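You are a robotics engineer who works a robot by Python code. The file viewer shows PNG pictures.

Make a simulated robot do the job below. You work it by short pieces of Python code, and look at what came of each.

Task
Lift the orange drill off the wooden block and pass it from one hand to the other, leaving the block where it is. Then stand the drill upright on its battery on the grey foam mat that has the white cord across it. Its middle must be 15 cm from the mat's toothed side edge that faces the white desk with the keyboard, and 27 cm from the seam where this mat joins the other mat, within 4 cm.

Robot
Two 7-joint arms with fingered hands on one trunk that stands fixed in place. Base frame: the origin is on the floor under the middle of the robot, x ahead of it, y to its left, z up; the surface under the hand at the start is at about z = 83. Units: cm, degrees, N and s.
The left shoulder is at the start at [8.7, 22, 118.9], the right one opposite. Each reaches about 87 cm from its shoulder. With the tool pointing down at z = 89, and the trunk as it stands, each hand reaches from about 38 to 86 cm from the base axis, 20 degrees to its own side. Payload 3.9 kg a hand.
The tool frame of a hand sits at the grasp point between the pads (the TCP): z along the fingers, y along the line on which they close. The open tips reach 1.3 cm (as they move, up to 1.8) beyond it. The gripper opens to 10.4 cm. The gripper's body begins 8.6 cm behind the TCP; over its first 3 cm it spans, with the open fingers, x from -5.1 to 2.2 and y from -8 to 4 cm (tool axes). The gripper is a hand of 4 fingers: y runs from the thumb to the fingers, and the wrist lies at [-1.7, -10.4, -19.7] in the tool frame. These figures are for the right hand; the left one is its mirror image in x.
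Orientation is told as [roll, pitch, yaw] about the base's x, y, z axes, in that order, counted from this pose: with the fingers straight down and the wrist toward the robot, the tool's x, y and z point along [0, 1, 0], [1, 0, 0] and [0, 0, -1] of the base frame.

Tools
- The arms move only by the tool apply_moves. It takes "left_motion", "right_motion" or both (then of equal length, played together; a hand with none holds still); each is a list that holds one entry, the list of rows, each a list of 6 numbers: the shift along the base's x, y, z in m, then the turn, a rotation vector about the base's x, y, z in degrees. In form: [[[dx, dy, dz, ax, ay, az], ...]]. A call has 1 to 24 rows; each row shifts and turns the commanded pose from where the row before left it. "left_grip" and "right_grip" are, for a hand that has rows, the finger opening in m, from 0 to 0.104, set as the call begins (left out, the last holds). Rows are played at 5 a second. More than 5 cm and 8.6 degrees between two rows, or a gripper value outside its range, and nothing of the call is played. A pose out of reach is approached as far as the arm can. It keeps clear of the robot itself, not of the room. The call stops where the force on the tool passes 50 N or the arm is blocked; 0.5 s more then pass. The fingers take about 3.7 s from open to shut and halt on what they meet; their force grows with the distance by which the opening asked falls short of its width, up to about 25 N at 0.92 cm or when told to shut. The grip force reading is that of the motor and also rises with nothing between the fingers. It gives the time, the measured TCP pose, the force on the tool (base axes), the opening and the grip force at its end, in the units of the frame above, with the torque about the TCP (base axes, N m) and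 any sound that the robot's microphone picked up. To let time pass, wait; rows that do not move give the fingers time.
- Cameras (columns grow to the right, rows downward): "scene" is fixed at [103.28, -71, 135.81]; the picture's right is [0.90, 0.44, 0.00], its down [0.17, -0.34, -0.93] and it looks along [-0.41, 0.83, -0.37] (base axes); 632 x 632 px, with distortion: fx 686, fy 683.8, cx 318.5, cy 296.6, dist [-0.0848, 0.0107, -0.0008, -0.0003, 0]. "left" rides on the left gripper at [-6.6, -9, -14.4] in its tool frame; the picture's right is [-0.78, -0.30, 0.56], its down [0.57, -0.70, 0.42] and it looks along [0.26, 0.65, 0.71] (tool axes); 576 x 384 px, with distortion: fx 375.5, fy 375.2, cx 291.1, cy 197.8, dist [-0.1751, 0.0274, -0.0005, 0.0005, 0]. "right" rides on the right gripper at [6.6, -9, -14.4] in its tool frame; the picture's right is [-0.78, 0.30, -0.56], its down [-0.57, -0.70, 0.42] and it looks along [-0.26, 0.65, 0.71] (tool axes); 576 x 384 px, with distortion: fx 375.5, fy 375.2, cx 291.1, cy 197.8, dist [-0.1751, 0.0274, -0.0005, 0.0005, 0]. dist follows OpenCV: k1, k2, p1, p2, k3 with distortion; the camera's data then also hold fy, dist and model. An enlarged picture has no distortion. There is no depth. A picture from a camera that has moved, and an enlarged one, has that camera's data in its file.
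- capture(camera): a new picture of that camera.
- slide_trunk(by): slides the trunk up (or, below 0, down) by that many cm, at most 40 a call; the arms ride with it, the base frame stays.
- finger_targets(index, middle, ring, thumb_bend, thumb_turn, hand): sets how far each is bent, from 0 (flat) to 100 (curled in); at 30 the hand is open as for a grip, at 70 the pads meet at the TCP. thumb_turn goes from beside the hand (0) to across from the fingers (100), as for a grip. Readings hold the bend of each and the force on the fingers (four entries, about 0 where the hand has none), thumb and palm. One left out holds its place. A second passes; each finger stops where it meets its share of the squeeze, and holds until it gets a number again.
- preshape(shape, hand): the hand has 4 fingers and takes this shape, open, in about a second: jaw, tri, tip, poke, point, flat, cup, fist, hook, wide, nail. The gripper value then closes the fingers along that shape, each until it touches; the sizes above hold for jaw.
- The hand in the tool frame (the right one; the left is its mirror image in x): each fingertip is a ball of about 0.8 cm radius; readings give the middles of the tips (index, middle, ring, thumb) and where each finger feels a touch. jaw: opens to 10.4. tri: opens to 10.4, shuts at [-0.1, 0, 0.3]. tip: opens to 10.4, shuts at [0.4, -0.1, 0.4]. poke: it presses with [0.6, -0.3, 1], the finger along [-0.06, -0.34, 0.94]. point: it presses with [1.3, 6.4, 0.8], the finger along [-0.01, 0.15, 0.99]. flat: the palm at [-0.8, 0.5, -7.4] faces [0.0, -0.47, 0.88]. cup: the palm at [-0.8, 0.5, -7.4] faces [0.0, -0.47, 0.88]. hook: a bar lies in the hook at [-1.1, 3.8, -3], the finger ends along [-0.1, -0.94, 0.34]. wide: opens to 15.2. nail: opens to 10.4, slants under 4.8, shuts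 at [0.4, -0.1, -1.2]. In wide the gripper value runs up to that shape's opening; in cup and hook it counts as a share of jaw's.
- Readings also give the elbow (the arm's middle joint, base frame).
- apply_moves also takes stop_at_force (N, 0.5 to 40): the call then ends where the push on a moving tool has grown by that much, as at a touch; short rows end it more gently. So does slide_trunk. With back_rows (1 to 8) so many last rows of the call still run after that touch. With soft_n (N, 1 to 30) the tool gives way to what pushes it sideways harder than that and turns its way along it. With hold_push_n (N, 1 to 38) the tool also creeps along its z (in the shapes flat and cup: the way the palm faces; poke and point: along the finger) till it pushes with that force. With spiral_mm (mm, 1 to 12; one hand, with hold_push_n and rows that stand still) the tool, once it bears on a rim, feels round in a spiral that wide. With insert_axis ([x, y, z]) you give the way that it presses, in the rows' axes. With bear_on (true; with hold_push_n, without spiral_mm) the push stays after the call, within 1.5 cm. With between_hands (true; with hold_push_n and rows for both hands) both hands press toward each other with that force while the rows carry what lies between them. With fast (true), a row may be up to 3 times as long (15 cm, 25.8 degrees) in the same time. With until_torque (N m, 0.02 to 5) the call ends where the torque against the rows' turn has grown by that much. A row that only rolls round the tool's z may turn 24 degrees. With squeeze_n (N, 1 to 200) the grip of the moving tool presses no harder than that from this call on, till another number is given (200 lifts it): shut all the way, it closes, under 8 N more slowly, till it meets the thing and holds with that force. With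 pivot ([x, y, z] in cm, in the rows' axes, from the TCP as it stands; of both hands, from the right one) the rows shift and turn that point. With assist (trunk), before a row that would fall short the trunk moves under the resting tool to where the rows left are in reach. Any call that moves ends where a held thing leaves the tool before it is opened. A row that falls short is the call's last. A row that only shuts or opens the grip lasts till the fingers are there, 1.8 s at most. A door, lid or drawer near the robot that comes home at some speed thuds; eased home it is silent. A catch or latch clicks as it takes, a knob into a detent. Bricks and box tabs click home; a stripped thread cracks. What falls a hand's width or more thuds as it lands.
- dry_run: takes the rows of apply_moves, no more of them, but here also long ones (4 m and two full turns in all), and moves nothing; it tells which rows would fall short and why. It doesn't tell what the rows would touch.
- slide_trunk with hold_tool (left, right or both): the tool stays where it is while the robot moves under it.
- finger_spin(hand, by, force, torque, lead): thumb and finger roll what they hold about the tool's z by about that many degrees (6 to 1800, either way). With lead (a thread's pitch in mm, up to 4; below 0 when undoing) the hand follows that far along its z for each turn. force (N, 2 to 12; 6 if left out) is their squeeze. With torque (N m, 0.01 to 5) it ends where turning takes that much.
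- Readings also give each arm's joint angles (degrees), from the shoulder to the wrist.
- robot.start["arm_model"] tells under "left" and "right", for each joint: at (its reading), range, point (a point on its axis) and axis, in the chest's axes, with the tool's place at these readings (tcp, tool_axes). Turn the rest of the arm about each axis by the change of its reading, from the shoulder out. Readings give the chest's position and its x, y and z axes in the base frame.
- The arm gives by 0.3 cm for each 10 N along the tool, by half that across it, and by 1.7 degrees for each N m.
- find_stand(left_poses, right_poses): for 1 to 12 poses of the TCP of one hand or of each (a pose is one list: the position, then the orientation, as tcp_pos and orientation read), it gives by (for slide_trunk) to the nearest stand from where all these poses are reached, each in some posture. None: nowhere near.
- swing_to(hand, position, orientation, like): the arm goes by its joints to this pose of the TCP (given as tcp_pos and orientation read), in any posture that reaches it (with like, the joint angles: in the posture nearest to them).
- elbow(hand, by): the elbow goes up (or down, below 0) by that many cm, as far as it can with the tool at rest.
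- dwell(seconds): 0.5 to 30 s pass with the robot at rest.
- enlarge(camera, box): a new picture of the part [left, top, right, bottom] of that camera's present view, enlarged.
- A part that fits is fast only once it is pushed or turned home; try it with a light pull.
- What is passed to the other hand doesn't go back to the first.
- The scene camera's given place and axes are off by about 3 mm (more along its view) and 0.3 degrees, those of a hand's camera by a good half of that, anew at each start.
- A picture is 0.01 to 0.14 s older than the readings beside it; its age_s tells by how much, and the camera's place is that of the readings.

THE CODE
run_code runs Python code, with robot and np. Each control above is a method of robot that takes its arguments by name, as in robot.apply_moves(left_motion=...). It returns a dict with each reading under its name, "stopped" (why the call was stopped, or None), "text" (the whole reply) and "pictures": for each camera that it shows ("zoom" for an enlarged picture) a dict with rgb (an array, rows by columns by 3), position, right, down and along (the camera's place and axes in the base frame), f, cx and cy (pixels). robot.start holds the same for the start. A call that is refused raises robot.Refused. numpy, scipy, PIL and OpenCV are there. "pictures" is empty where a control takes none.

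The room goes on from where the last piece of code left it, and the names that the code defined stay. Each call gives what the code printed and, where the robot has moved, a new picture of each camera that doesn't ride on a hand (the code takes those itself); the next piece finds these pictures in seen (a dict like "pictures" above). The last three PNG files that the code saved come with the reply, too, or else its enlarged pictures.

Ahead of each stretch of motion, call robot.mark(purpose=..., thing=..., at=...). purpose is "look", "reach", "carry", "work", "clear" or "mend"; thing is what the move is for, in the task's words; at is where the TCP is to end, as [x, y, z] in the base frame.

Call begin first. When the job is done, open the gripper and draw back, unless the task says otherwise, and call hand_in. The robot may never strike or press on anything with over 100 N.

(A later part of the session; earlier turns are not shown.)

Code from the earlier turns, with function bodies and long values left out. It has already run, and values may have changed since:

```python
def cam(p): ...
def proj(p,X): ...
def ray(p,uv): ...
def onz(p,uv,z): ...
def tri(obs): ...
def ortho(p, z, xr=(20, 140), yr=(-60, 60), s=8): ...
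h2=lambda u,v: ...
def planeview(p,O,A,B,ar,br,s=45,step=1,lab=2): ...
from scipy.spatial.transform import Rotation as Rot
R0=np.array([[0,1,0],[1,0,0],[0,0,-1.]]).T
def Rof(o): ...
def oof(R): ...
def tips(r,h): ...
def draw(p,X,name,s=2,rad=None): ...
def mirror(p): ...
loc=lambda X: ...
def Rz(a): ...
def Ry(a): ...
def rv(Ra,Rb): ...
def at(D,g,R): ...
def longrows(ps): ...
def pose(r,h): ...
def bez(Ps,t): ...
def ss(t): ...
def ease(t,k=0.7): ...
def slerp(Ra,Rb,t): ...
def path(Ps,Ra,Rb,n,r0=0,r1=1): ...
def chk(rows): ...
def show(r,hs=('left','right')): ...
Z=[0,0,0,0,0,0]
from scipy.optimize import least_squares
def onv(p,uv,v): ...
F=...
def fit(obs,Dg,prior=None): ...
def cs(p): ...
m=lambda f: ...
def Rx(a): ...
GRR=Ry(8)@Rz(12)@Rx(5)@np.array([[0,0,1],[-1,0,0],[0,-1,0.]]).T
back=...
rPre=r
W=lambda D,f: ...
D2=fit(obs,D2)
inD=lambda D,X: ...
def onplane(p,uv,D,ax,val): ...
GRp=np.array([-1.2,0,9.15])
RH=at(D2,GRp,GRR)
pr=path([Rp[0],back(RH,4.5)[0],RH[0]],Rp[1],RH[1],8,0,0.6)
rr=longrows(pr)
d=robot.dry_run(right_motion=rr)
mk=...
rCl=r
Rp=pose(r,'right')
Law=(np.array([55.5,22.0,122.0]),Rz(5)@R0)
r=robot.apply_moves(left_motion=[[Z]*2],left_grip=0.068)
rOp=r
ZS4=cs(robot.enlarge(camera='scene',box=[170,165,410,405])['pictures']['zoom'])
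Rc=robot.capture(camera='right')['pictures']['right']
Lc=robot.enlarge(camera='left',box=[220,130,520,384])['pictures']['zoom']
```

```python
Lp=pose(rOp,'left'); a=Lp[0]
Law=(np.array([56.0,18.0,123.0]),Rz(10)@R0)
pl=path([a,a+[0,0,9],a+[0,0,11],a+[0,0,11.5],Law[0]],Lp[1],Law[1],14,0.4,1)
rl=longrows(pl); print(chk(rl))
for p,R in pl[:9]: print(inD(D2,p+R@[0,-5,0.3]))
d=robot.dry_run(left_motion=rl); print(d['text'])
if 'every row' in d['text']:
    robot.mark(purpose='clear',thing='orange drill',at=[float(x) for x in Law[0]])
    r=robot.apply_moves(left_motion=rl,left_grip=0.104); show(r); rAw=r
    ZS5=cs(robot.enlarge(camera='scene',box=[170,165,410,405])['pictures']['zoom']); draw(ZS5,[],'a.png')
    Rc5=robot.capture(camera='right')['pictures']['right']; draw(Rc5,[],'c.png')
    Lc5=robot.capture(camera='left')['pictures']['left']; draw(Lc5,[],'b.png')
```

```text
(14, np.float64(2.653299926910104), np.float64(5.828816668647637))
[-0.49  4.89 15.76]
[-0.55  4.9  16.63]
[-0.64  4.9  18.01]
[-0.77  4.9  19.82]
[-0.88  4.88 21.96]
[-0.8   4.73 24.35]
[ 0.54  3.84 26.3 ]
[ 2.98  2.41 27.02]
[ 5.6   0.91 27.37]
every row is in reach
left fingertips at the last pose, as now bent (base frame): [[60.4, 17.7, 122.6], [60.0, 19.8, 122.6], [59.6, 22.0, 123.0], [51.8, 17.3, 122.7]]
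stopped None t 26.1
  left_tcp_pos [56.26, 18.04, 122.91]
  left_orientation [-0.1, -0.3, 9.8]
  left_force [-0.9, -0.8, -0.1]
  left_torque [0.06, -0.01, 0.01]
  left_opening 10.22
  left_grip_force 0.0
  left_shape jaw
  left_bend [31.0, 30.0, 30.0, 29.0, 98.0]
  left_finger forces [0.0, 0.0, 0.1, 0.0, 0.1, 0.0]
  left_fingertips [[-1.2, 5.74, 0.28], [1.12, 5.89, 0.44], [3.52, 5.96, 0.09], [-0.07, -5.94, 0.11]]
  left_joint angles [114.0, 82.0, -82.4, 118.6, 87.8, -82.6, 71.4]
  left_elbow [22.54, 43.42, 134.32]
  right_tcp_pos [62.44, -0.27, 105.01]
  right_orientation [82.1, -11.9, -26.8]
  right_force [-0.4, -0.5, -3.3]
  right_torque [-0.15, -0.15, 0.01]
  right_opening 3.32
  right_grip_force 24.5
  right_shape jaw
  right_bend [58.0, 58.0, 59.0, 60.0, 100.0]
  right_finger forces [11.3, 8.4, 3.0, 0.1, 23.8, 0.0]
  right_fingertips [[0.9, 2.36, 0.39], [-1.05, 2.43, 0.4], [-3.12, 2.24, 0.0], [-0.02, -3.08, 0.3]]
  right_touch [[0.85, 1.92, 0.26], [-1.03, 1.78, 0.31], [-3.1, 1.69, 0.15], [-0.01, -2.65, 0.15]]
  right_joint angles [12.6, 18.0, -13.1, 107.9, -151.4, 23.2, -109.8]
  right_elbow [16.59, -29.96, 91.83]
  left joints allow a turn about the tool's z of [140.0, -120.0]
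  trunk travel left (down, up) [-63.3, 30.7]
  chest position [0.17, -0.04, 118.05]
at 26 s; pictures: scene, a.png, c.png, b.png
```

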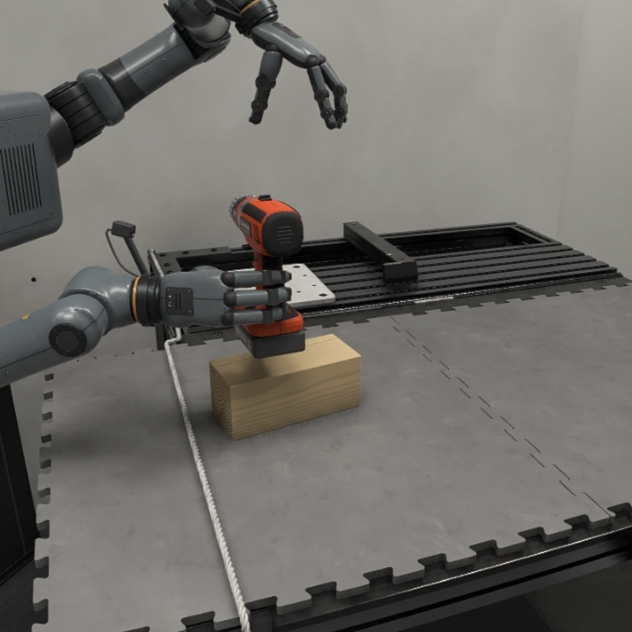

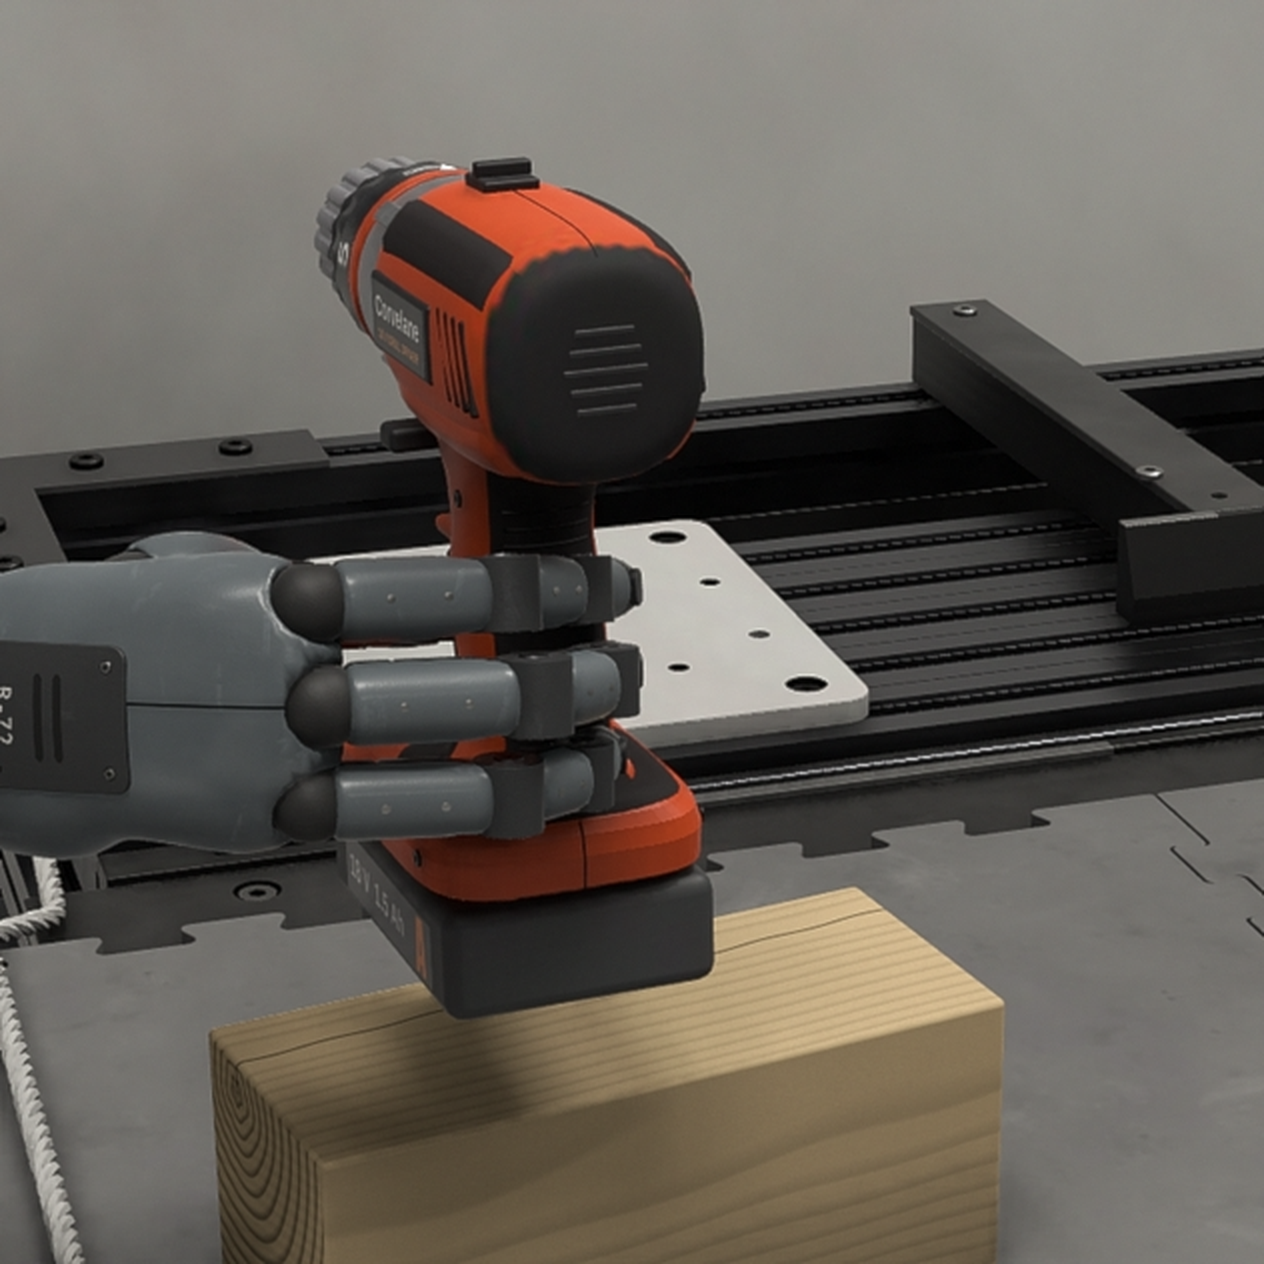

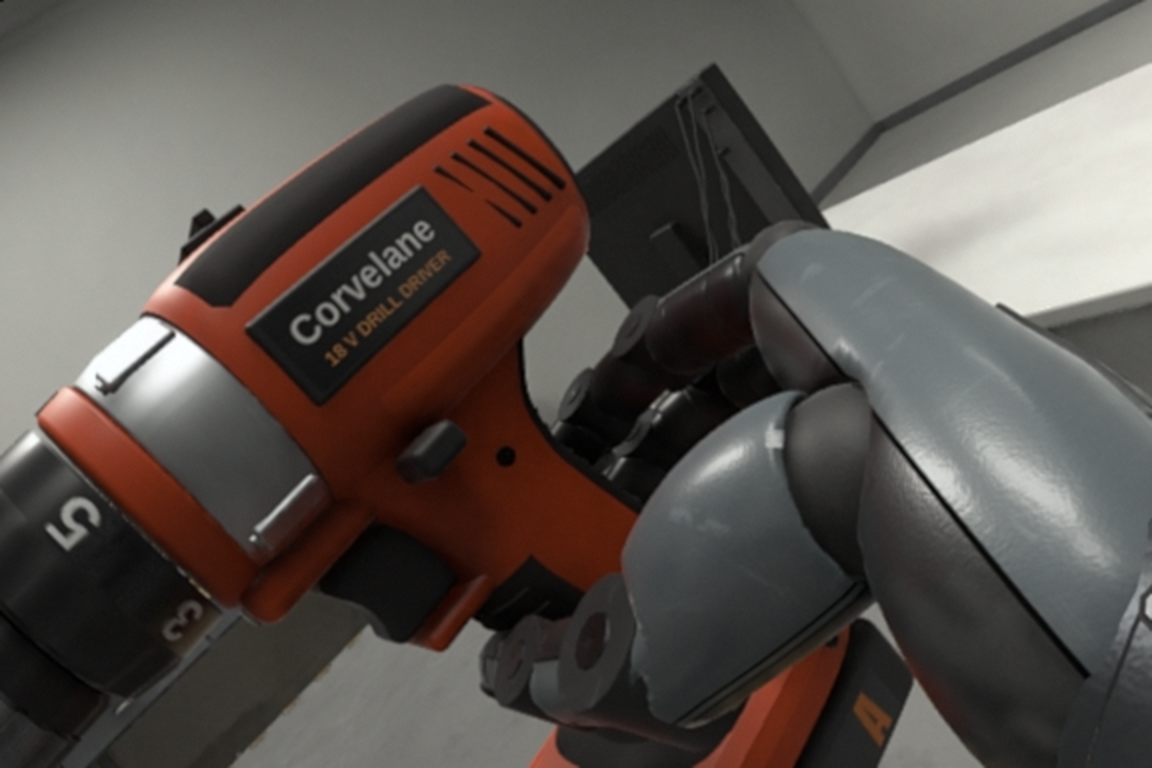

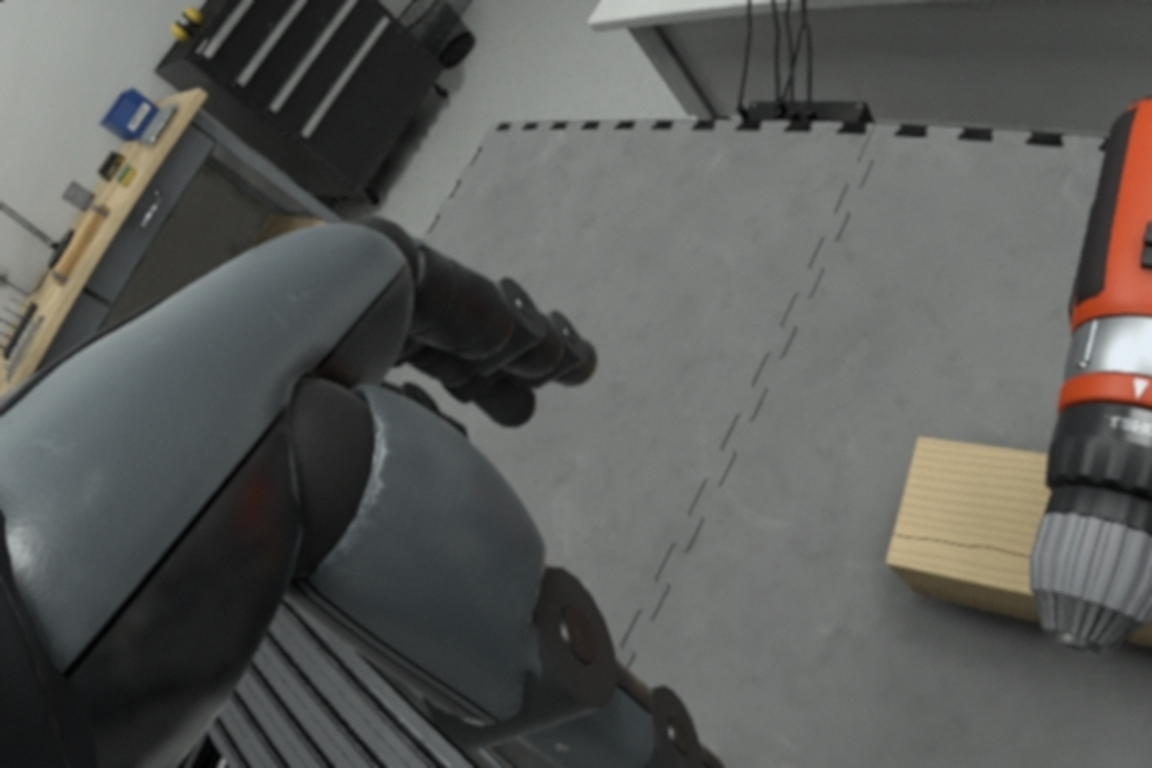

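```python
obs=[(Rc5,m(F[k]),h2(*v)) for k,v in dict(su=(506,456),ltr=(421,185),lbr=(483,252),ltf=(244,326),lbf=(321,405),fr=(832,641)).items()]
obs+=[(ZS5,m(F[k]),h2(*v)) for k,v in dict(su=(458,498),fr=(419,858),lbr=(431,384),ltr=(427,308),ltf=(372,269),tri=(446,167)).items()]
obs+=[(ZS5,F[k],h2(*v)) for k,v in dict(rs_top=(581,818),rs_bot=(585,887),rv_top=(605,328),rv_bot=(608,410)).items()]
obs+=[(Lc5,F['tri'],h2(1141,387))]
D3=fit(obs,D2)
Rp=pose(rAw,'right'); GRp=inD(D3,Rp[0]); GRR=D3[1].T@Rp[1]; print(GRp)
TGT=np.array([76.2,-8.45,83.0])
hp=140
DP=(TGT-Rz(hp)@[1.2,0,0],Rz(hp)); RP=at(DP,GRp,GRR); print(RP[0],oof(RP[1]))
e=RP[0]+[0,0,1.5]
pr=path([Rp[0],[e[0]-3,e[1]+2,Rp[0][2]+0.5],[e[0],e[1],Rp[0][2]-1],e],Rp[1],RP[1],16,0,0.7)
rr=longrows(pr); print(chk(rr))
b1=np.array([58.65,-5.45]); nb=np.array([0.8,-0.6])
for p,R in pr:
    Rd=R@GRR.T; od=p-Rd@GRp
    C=np.array([od+Rd@c for c in([6.5,3.7,0],[6.5,-3.7,0],[-5,3.7,0],[-5,-3.7,0])])
    print('past block face',((C[:,:2]-b1)@nb).min().round(1),'above block',(C[:,2].min()-91.45).round(1),'wrist',p+R@[-1.7,-10.4,-19.7],'heel',p+R@[-1.7,-5,-11])
d=robot.dry_run(right_motion=rr); print(d['text'])
```

```text
origin [61.5   0.45 95.85] roll,pitch,yaw [ -0.24   2.58 138.21] rms 0.9607579486587497
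[-1.6  -0.13  9.1 ]
[ 78.42 -10.15  92.1 ] [ 82.54  -9.34 -25.09]
(16, np.float64(2.212561167877044), np.float64(0.3512016924272091))
past block face -8.1 above block 4.1 wrist [ 44.26 -13.21 103.87] heel [ 53.09  -8.01 103.81]
past block face -7.4 above block 4.1 wrist [ 44.88 -13.61 103.91] heel [ 53.7   -8.39 103.84]
past block face -6.3 above block 4.2 wrist [ 45.83 -14.21 103.96] heel [ 54.63  -8.97 103.88]
past block face -5.0 above block 4.2 wrist [ 47.07 -14.99 104.02] heel [ 55.85  -9.73 103.92]
past block face -3.3 above block 4.3 wrist [ 48.53 -15.91 104.05] heel [ 57.3  -10.62 103.94]
past block face -1.5 above block 4.3 wrist [ 50.19 -16.96 104.06] heel [ 58.94 -11.64 103.92]
past block face 0.5 above block 4.2 wrist [ 51.97 -18.09 103.98] heel [ 60.7  -12.74 103.82]
past block face 2.6 above block 4.0 wrist [ 53.84 -19.27 103.77] heel [ 62.55 -13.89 103.6 ]
past block face 4.7 above block 3.6 wrist [ 55.72 -20.46 103.33] heel [ 64.41 -15.05 103.13]
past block face 6.7 above block 2.8 wrist [ 57.48 -21.59 102.5 ] heel [ 66.16 -16.15 102.29]
past block face 8.4 above block 1.4 wrist [ 58.91 -22.51 101.14] heel [ 67.57 -17.05 100.92]
past block face 9.4 above block -0.3 wrist [ 59.82 -23.11  99.41] heel [ 68.47 -17.63  99.17]
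past block face 9.9 above block -2.1 wrist [ 60.29 -23.41  97.61] heel [ 68.94 -17.93  97.37]
past block face 10.2 above block -3.8 wrist [ 60.5  -23.55  95.95] heel [ 69.15 -18.07  95.72]
past block face 10.3 above block -5.2 wrist [ 60.59 -23.61  94.55] heel [ 69.24 -18.13  94.32]
past block face 10.3 above block -6.2 wrist [ 60.62 -23.63  93.48] heel [ 69.27 -18.15  93.24]
past block face 10.3 above block -7.0 wrist [ 60.63 -23.63  92.77] heel [ 69.28 -18.15  92.54]
every row is in reach
right fingertips at the last pose, as now bent (base frame): [[80.6, -10.6, 95.0], [80.8, -11.0, 93.0], [80.7, -11.7, 91.1], [75.8, -8.6, 93.2]]
at 26 s; pictures: scene
```

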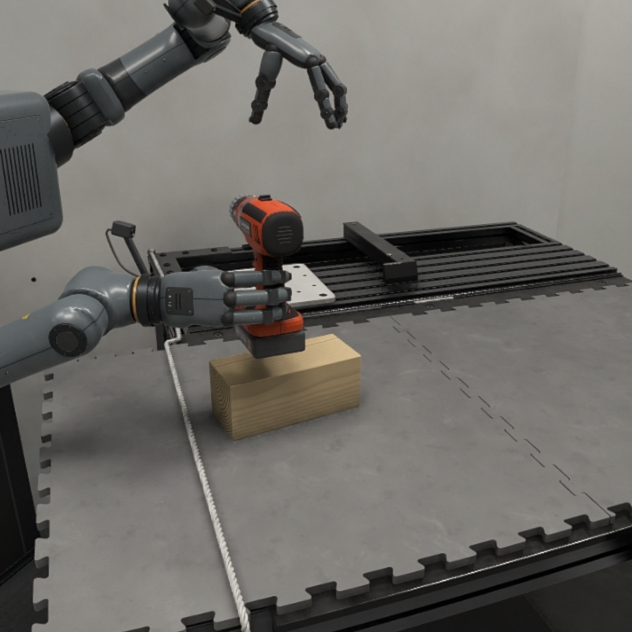

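```python
AM=robot.start['arm_model']['right']
def fk(q,chest):
    Rm=np.eye(3); t=np.zeros(3); Pn=[];An=[]
    for i in range(7):
        p=Rm@np.array(AM['point'][i])+t; a=Rm@np.array(AM['axis'][i]); a/=np.linalg.norm(a)
        Pn.append(p+chest);An.append(a)
        Q=Rot.from_rotvec(a*(q[i]-AM['at'][i]),degrees=True).as_matrix()
        Rm=Q@Rm; t=Q@(t-p)+p
    return Rm@np.array(AM['tcp'])+t+chest,Rm@np.array(AM['tool_axes']).T,np.array(Pn),np.array(An)
ch=np.array(rAw['chest position']); q0=np.array(rAw['right_joint angles'])
def info(q):
    p,R,Pn,An=fk(q,ch); fe=Pn[4]+An[4]*((Pn[5]-Pn[4])@An[4])
    return f"q {np.round(q)} elbow {Pn[3].round(1)} forearm end {fe.round(1)} wrist {Pn[5].round(1)}"
print(fk(q0,ch)[0],info(q0)); print(info(np.array(rPre['right_joint angles'])))
lo,hi=np.array(AM['range']).T
def ik(ps,qi,q2=None):
    def res(q):
        p,R,_,_=fk(q,ch); e=[p-ps[0],rv(R,ps[1])*0.5,(q-qi)*0.003]
        if q2 is not None: e.append([(q[1]-q2)*0.3])
        return np.concatenate(e)
    s=least_squares(res,np.clip(qi,lo+.01,hi-.01),bounds=(lo,hi)); return s.x,np.linalg.norm(s.fun[:6])
for hp_ in(120,130,140,150):
    DP_=(TGT-Rz(hp_)@[1.2,0,0],Rz(hp_)); RP_=at(DP_,GRp,GRR); e=RP_[0]
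    q=q0
    for ps in path([Rp[0],[e[0]-3,e[1]+2,Rp[0][2]+0.5],[e[0],e[1],Rp[0][2]-1],e],Rp[1],RP_[1],16,0,0.7): q,er=ik(ps,q)
    print('heading',hp_,'least change:',info(q),round(er,2))
    for q2 in(10,20,30,40,50):
        qq,er=ik(RP_,q,q2); print('     ',info(qq),round(er,2))
p,R,Pn,An=fk(q0,ch); fe=Pn[4]+An[4]*((Pn[5]-Pn[4])@An[4])
ZA=cs(robot.enlarge(camera='scene',box=[0,210,220,430])['pictures']['zoom'])
draw(ZA,[Pn[5],fe,fe-An[4]*10,fe+(fe-Pn[5])/6.1*4],'a.png',rad=4)
```

```text
[ 62.31  -0.21 105.05] q [  13.   18.  -13.  108. -151.   23. -110.] elbow [ 16.7 -30.2  91.7] forearm end [ 46.8 -18.6 103.2] wrist [ 44.1 -13.1 103.8]
q [   6.   44.  -11.  122. -157.   22.  -80.] elbow [ 13.1 -41.8  97.3] forearm end [ 41.6 -25.8 107.6] wrist [ 39.3 -20.6 105.2]
heading 120 least change: q [  26.   12.   -5.   66. -164.    0. -103.] elbow [ 23.2 -27.   93.9] forearm end [ 57.2 -23.4  91.1] wrist [ 56.4 -17.3  91.3] 0.0
      q [  25.   11.   -4.   66. -161.    0. -107.] elbow [ 23.  -26.3  93.7] forearm end [ 57.  -23.   90.7] wrist [ 56.3 -17.   91.3] 0.34
      q [  29.   20.  -23.   59. -108.  -13. -144.] elbow [ 24.7 -29.6  95.5] forearm end [ 56.9 -21.9  87.2] wrist [ 56.4 -17.3  91.3] 0.02
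      q [  36.   30.  -44.   59.  -84.  -24. -147.] elbow [ 26.8 -32.9  98.7] forearm end [ 56.9 -21.7  86.9] wrist [ 56.4 -17.3  91.3] 0.01
      q [  50.   40.  -75.   61.  -62.  -37. -139.] elbow [ 30.5 -35.4 104.8] forearm end [ 57.  -22.2  87.6] wrist [ 56.4 -17.3  91.3] 0.02
      q [  62.   45.  -97.   66.  -50.  -45. -133.] elbow [ 32.7 -36.2 110.1] forearm end [ 56.4 -23.3  89. ] wrist [ 55.7 -18.   92.2] 1.13
heading 130 least change: q [  37.   31.  -34.   57. -139.  -10.  -96.] elbow [ 27.6 -33.7  99.9] forearm end [ 60.  -26.5  91.9] wrist [ 58.2 -20.6  91.3] 0.0
      q [  30.   18.  -14.   62. -164.   -3.  -93.] elbow [ 25.1 -29.1  95.7] forearm end [ 58.6 -23.5  91.7] wrist [ 57.3 -17.5  90.7] 2.92
      q [  33.   24.  -21.   61. -164.   -5.  -85.] elbow [ 26.1 -31.4  97.3] forearm end [ 59.4 -24.9  92.6] wrist [ 57.9 -19.2  90.8] 1.35
      q [  36.   30.  -29.   59. -151.   -7.  -89.] elbow [ 27.2 -33.4  99.3] forearm end [ 60.  -26.4  92.7] wrist [ 58.2 -20.6  91.3] 0.01
      q [  49.   40.  -66.   54.  -95.  -25. -113.] elbow [ 30.6 -35.5 105. ] forearm end [ 60.  -26.4  90.1] wrist [ 58.2 -20.6  91.3] 0.01
      q [  62.   45.  -93.   59.  -72.  -35. -114.] elbow [ 32.7 -36.3 110.3] forearm end [ 59.3 -26.9  90.9] wrist [ 57.5 -21.1  92.1] 1.08
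heading 140 least change: q [  54.   39.  -64.   48. -133.  -23.  -75.] elbow [ 32.  -34.7 106.7] forearm end [ 63.1 -28.5  94. ] wrist [ 60.6 -23.6  91.3] 0.0
      q [  66.   16. -147.    2.  -71.  -44.  -53.] elbow [ 34.3 -23.9 105. ] forearm end [ 66.1 -27.7  93. ] wrist [ 64.3 -24.   88.4] 3.99
      q [  49.   29.  -43.   40. -164.  -23.  -63.] elbow [ 31.9 -31.1 103.6] forearm end [ 64.1 -26.9  92.8] wrist [ 62.  -22.5  89. ] 2.57
      q [  47.   34.  -43.   49. -164.  -18.  -62.] elbow [ 30.7 -33.5 103.5] forearm end [ 63.  -27.3  94.4] wrist [ 61.  -23.   90.4] 0.96
      q [  56.   40.  -70.   47. -126.  -25.  -78.] elbow [ 32.4 -34.7 107.4] forearm end [ 63.2 -28.6  93.8] wrist [ 60.6 -23.6  91.3] 0.01
      q [  62.   45.  -87.   52. -104.  -29.  -87.] elbow [ 33.  -35.9 110.4] forearm end [ 62.3 -29.2  94. ] wrist [ 59.6 -23.9  92.4] 1.36
heading 150 least change: q [  32.   17.   -7.   58.  -90.   27. -172.] elbow [ 26.  -28.4  96.2] forearm end [ 59.8 -25.7  92.2] wrist [ 59.8 -23.5  98. ] 7.16
      q [  31.   12.   -0.   59.  -97.   30. -172.] elbow [ 25.8 -26.6  95.6] forearm end [ 59.8 -25.5  92.2] wrist [ 59.8 -23.4  98. ] 7.22
      q [  32.   19.  -11.   59.  -86.   25. -172.] elbow [ 26.1 -29.3  96.5] forearm end [ 59.8 -25.8  92.3] wrist [ 59.8 -23.6  98.1] 7.18
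      q [  33.   26.  -22.   60.  -76.   19. -172.] elbow [ 26.4 -32.   97.9] forearm end [ 59.7 -25.9  92.6] wrist [ 59.7 -23.7  98.4] 7.39
      q [  35.   32.  -32.   62.  -66.   14. -172.] elbow [ 26.8 -34.4  99.5] forearm end [ 59.4 -26.   93.2] wrist [ 59.4 -23.7  98.9] 7.84
      q [  38.   38.  -40.   65.  -58.    9. -172.] elbow [ 27.1 -36.4 101.3] forearm end [ 58.9 -26.2  93.9] wrist [ 58.9 -23.7  99.5] 8.47
at 26 s; pictures: a.png
```

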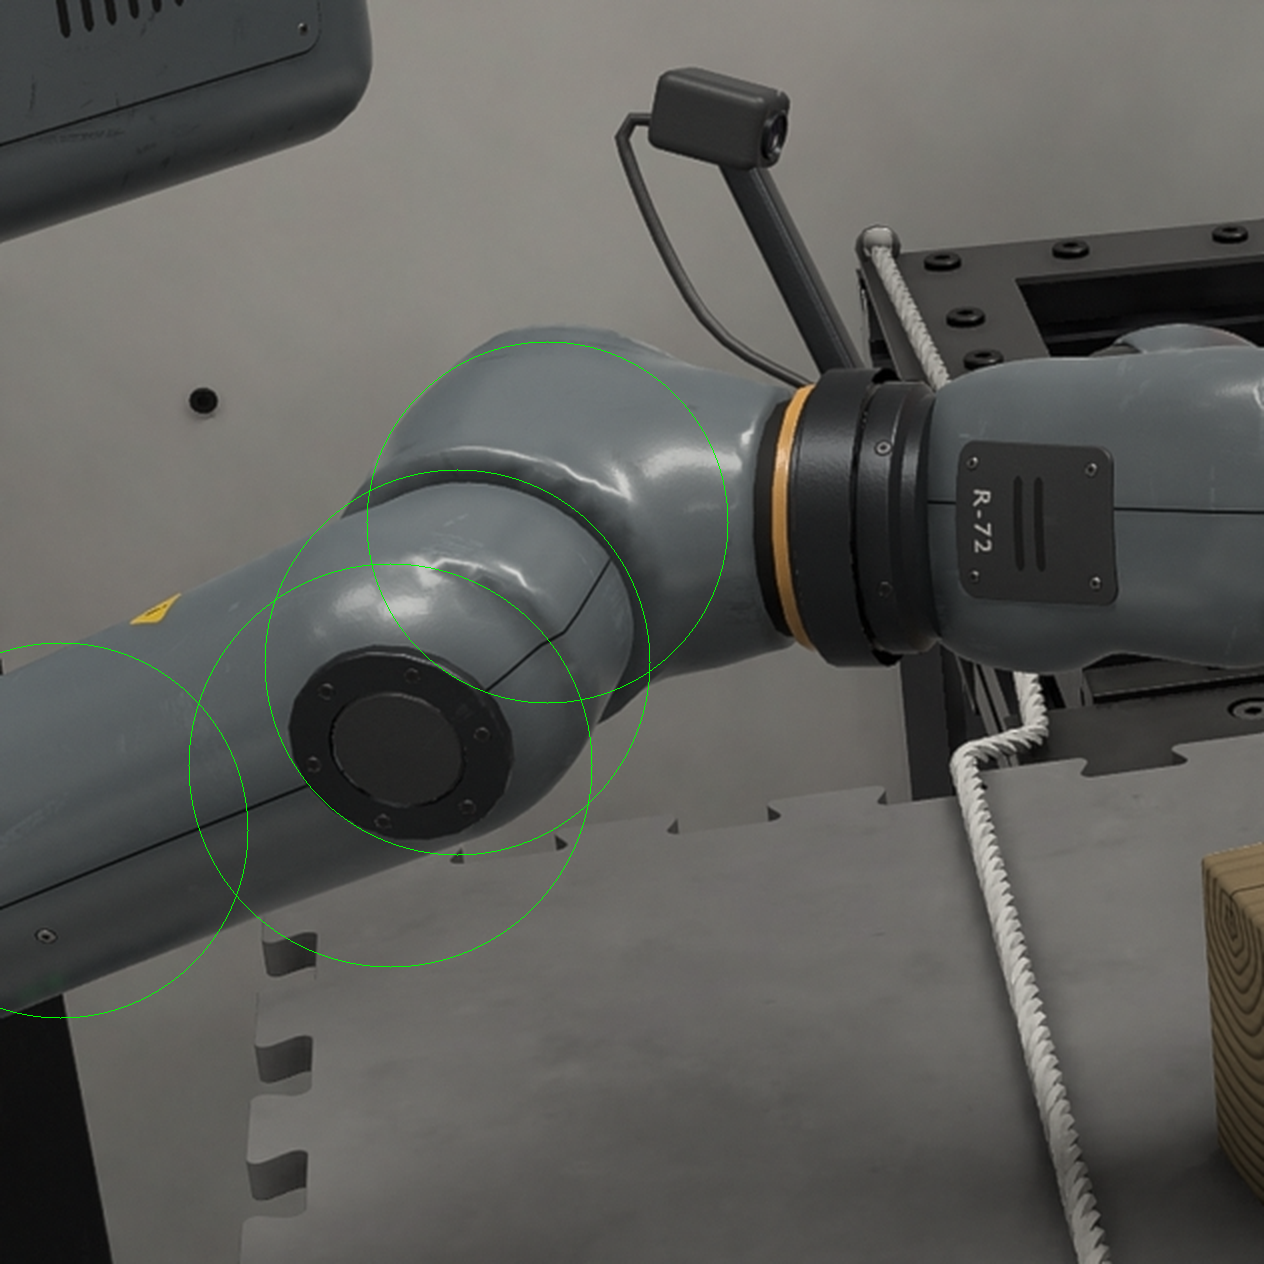

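```python
hp=136
DP=(TGT-Rz(hp)@[1.2,0,0],Rz(hp)); RP=at(DP,GRp,GRR); e=RP[0]+[0,0,4.0]
pr=path([Rp[0],[e[0]-4,e[1]+2.5,Rp[0][2]+0.3],[e[0],e[1],Rp[0][2]-1],e],Rp[1],RP[1],16,0,0.8)
rr=longrows(pr); print(chk(rr))
d=robot.dry_run(right_motion=[rr[0]+[[0,0,-0.045,0,0,0]]]); print(d['text'])
if 'every row' in d['text']:
    robot.mark(purpose='carry',thing='orange drill',at=[float(x) for x in RP[0]])
    r=robot.apply_moves(right_motion=rr); show(r,('right',)); rOv=r
    ch=np.array(r['chest position']); q0=np.array(r['right_joint angles']); print(info(q0))
    q=q0
    for dz in(3,2,1,0): q,er=ik((RP[0]+[0,0,dz],RP[1]),q)
    print('down:',info(q),er)
    Rp=pose(r,'right'); Rd=Rp[1]@GRR.T; D4=(Rp[0]-Rd@GRp,Rd); mk=[W(D4,m(F[k])) for k in F]
    ZS6=cs(robot.enlarge(camera='scene',box=[200,245,460,505])['pictures']['zoom']); draw(ZS6,mk,'a.png')
    Rc6=robot.capture(camera='right')['pictures']['right']; draw(Rc6,mk,'c.png')
    Lc6=robot.enlarge(camera='left',box=[400,20,576,200])['pictures']['zoom']; draw(Lc6,[W(D4,F[k]) for k in F],'b.png')
```

```text
(16, np.float64(2.0165854719174656), np.float64(0.3325117266576662))
every row is in reach
right fingertips at the last pose, as now bent (base frame): [[80.5, -10.9, 92.9], [80.6, -11.3, 91.0], [80.5, -12.0, 89.1], [75.8, -8.5, 91.2]]
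stopped None t 29.8
  right_tcp_pos [78.09, -10.09, 95.97]
  right_orientation [82.7, -9.5, -29.2]
  right_force [0.8, 0.7, -2.9]
  right_torque [-0.13, -0.2, -0.01]
  right_opening 3.32
  right_grip_force 25.3
  right_shape jaw
  right_bend [58.0, 58.0, 59.0, 60.0, 100.0]
  right_finger forces [11.3, 8.5, 3.1, 0.1, 23.7, 0.0]
  right_fingertips [[0.88, 2.38, 0.21], [-1.05, 2.43, 0.4], [-3.12, 2.24, 0.0], [0.15, -3.08, 0.27]]
  right_touch [[0.92, 1.99, 0.19], [-1.08, 1.8, 0.32], [-3.01, 1.66, 0.05], [-0.06, -2.59, 0.18]]
  right_joint angles [48.4, 42.4, -53.5, 58.2, -124.7, -14.4, -90.6]
  right_elbow [29.93, -36.79, 105.65]
  right joints allow a turn about the tool's z of [120.0, -50.0]
  trunk travel left (down, up) [-63.3, 30.7]
  chest position [0.23, -0.1, 118.05]
q [  48.   42.  -54.   58. -125.  -14.  -91.] elbow [ 30.3 -36.8 105.8] forearm end [ 61.9 -28.   96.4] wrist [ 59.6 -22.5  95.2]
down: q [  49.   39.  -57.   51. -127.  -19.  -87.] elbow [ 30.8 -35.2 104.9] forearm end [ 61.9 -27.9  92.9] wrist [ 59.6 -22.5  91.3] 0.00022167202061543675
at 30 s; pictures: scene, a.png, c.png, b.png
```

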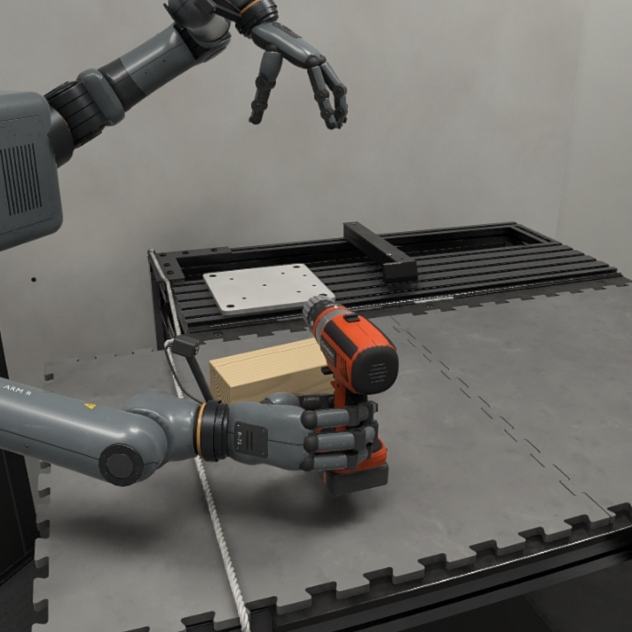

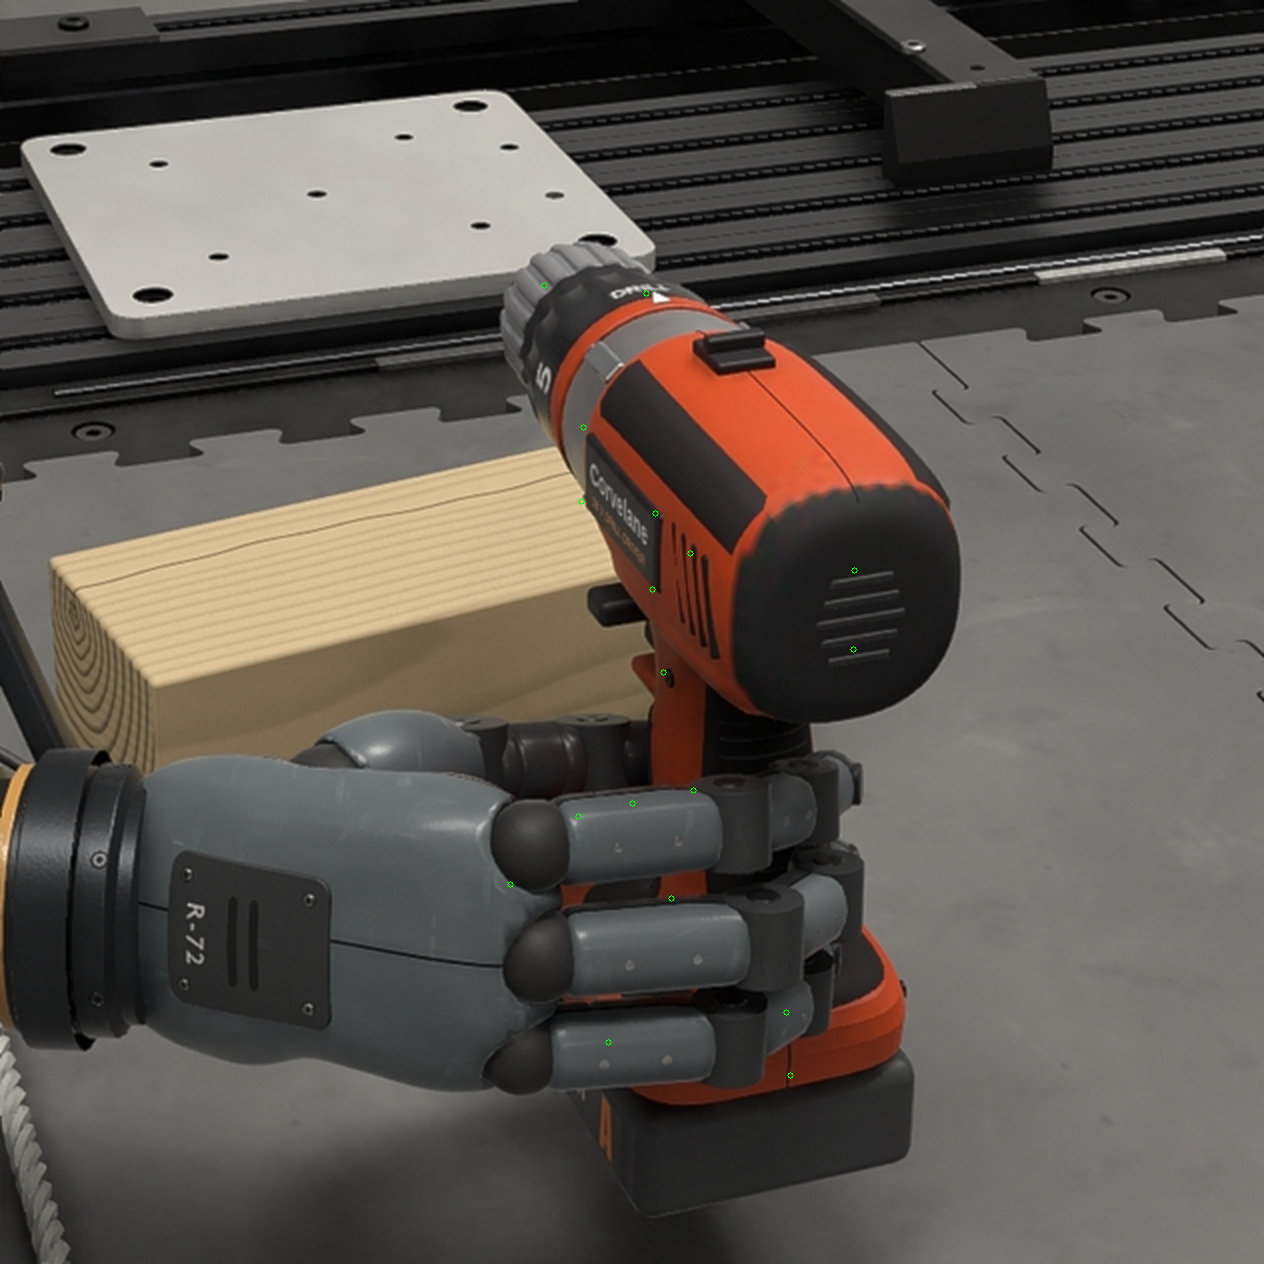

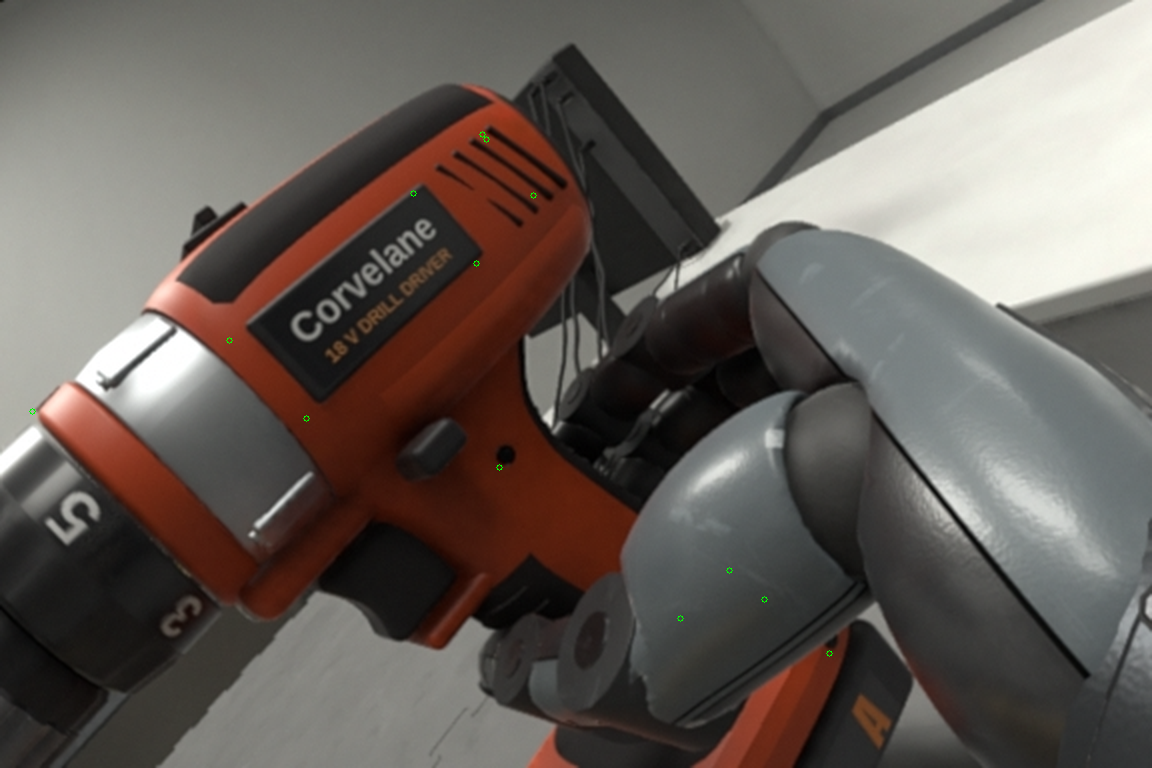

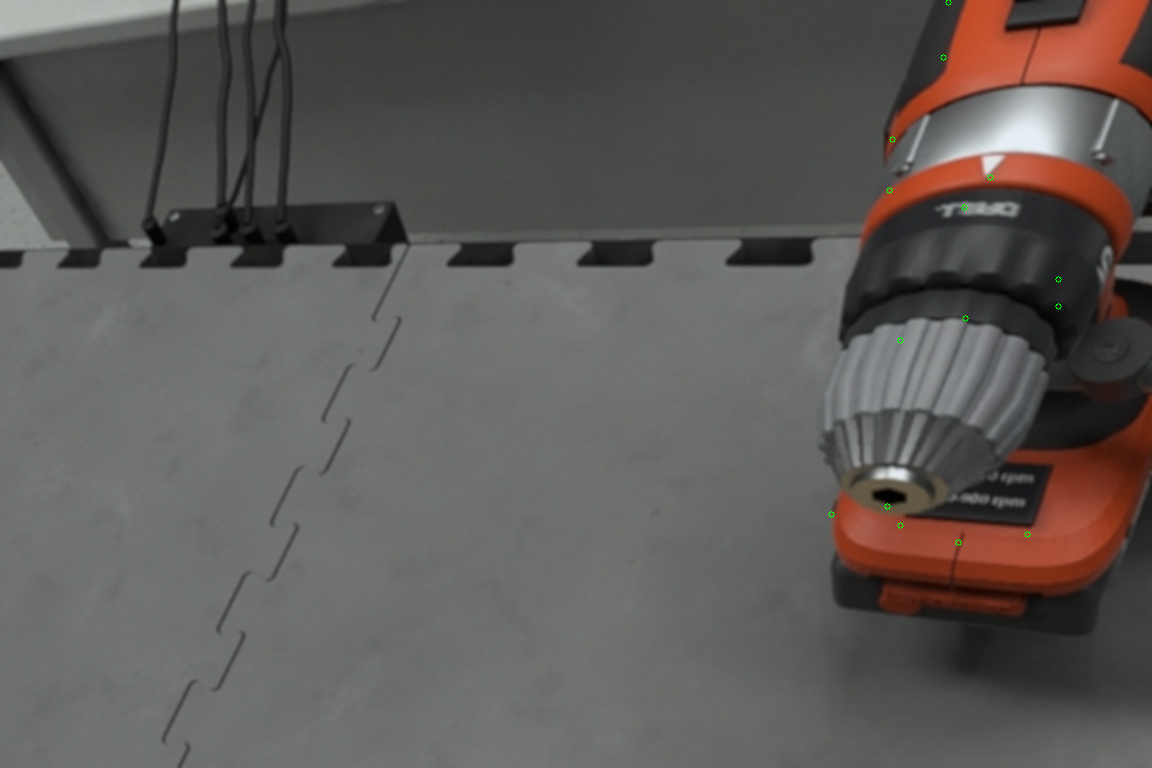

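```python
dzs=[0.5,0.5,0.5,0.5,0.5,0.4,0.3,0.25,0.2,0.15,0.15,0.15,0.15,0.15,0.15]
rr=[[[(-0.0004 if i<5 else 0),(0.0004 if i<5 else 0),-d/100,0,0,0] for i,d in enumerate(dzs)]]
r=robot.apply_moves(right_motion=rr,stop_at_force=5); show(r,('right',)); rDn=r
print(info(np.array(r['right_joint angles'])))
ZS7=cs(robot.enlarge(camera='scene',box=[200,275,460,535])['pictures']['zoom']); draw(ZS7,[],'a.png')
Rc7=robot.capture(camera='right')['pictures']['right']; draw(Rc7,[],'c.png')
Lc7=robot.enlarge(camera='left',box=[400,30,576,210])['pictures']['zoom']; draw(Lc7,[],'b.png')
```

```text
stopped None t 32.9
  right_tcp_pos [77.96, -10.12, 92.04]
  right_orientation [83.1, -9.6, -29.3]
  right_force [2.0, -0.8, -0.1]
  right_torque [-0.11, -0.2, 0.03]
  right_opening 3.31
  right_grip_force 24.5
  right_shape jaw
  right_bend [57.0, 58.0, 59.0, 60.0, 100.0]
  right_finger forces [11.2, 10.2, 3.3, 0.0, 22.8, 0.0]
  right_fingertips [[0.87, 2.47, 0.36], [-1.05, 2.43, 0.4], [-3.12, 2.24, 0.0], [0.15, -3.08, 0.27]]
  right_touch [[1.0, 1.97, 0.25], [-1.09, 1.95, 0.53], [-3.14, 1.63, 0.03], [0.0, -2.56, 0.28]]
  right_joint angles [48.5, 38.4, -56.7, 51.0, -127.2, -19.9, -87.7]
  right_elbow [30.34, -34.83, 104.53]
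  right joints allow a turn about the tool's z of [30.0, -30.0]
  trunk travel left (down, up) [-63.3, 30.7]
  chest position [0.02, -0.06, 117.99]
q [  48.   38.  -57.   51. -127.  -20.  -88.] elbow [ 30.7 -35.1 104.7] forearm end [ 61.8 -27.8  92.5] wrist [ 59.5 -22.3  91. ]
at 33 s; pictures: scene, a.png, c.png, b.png
```

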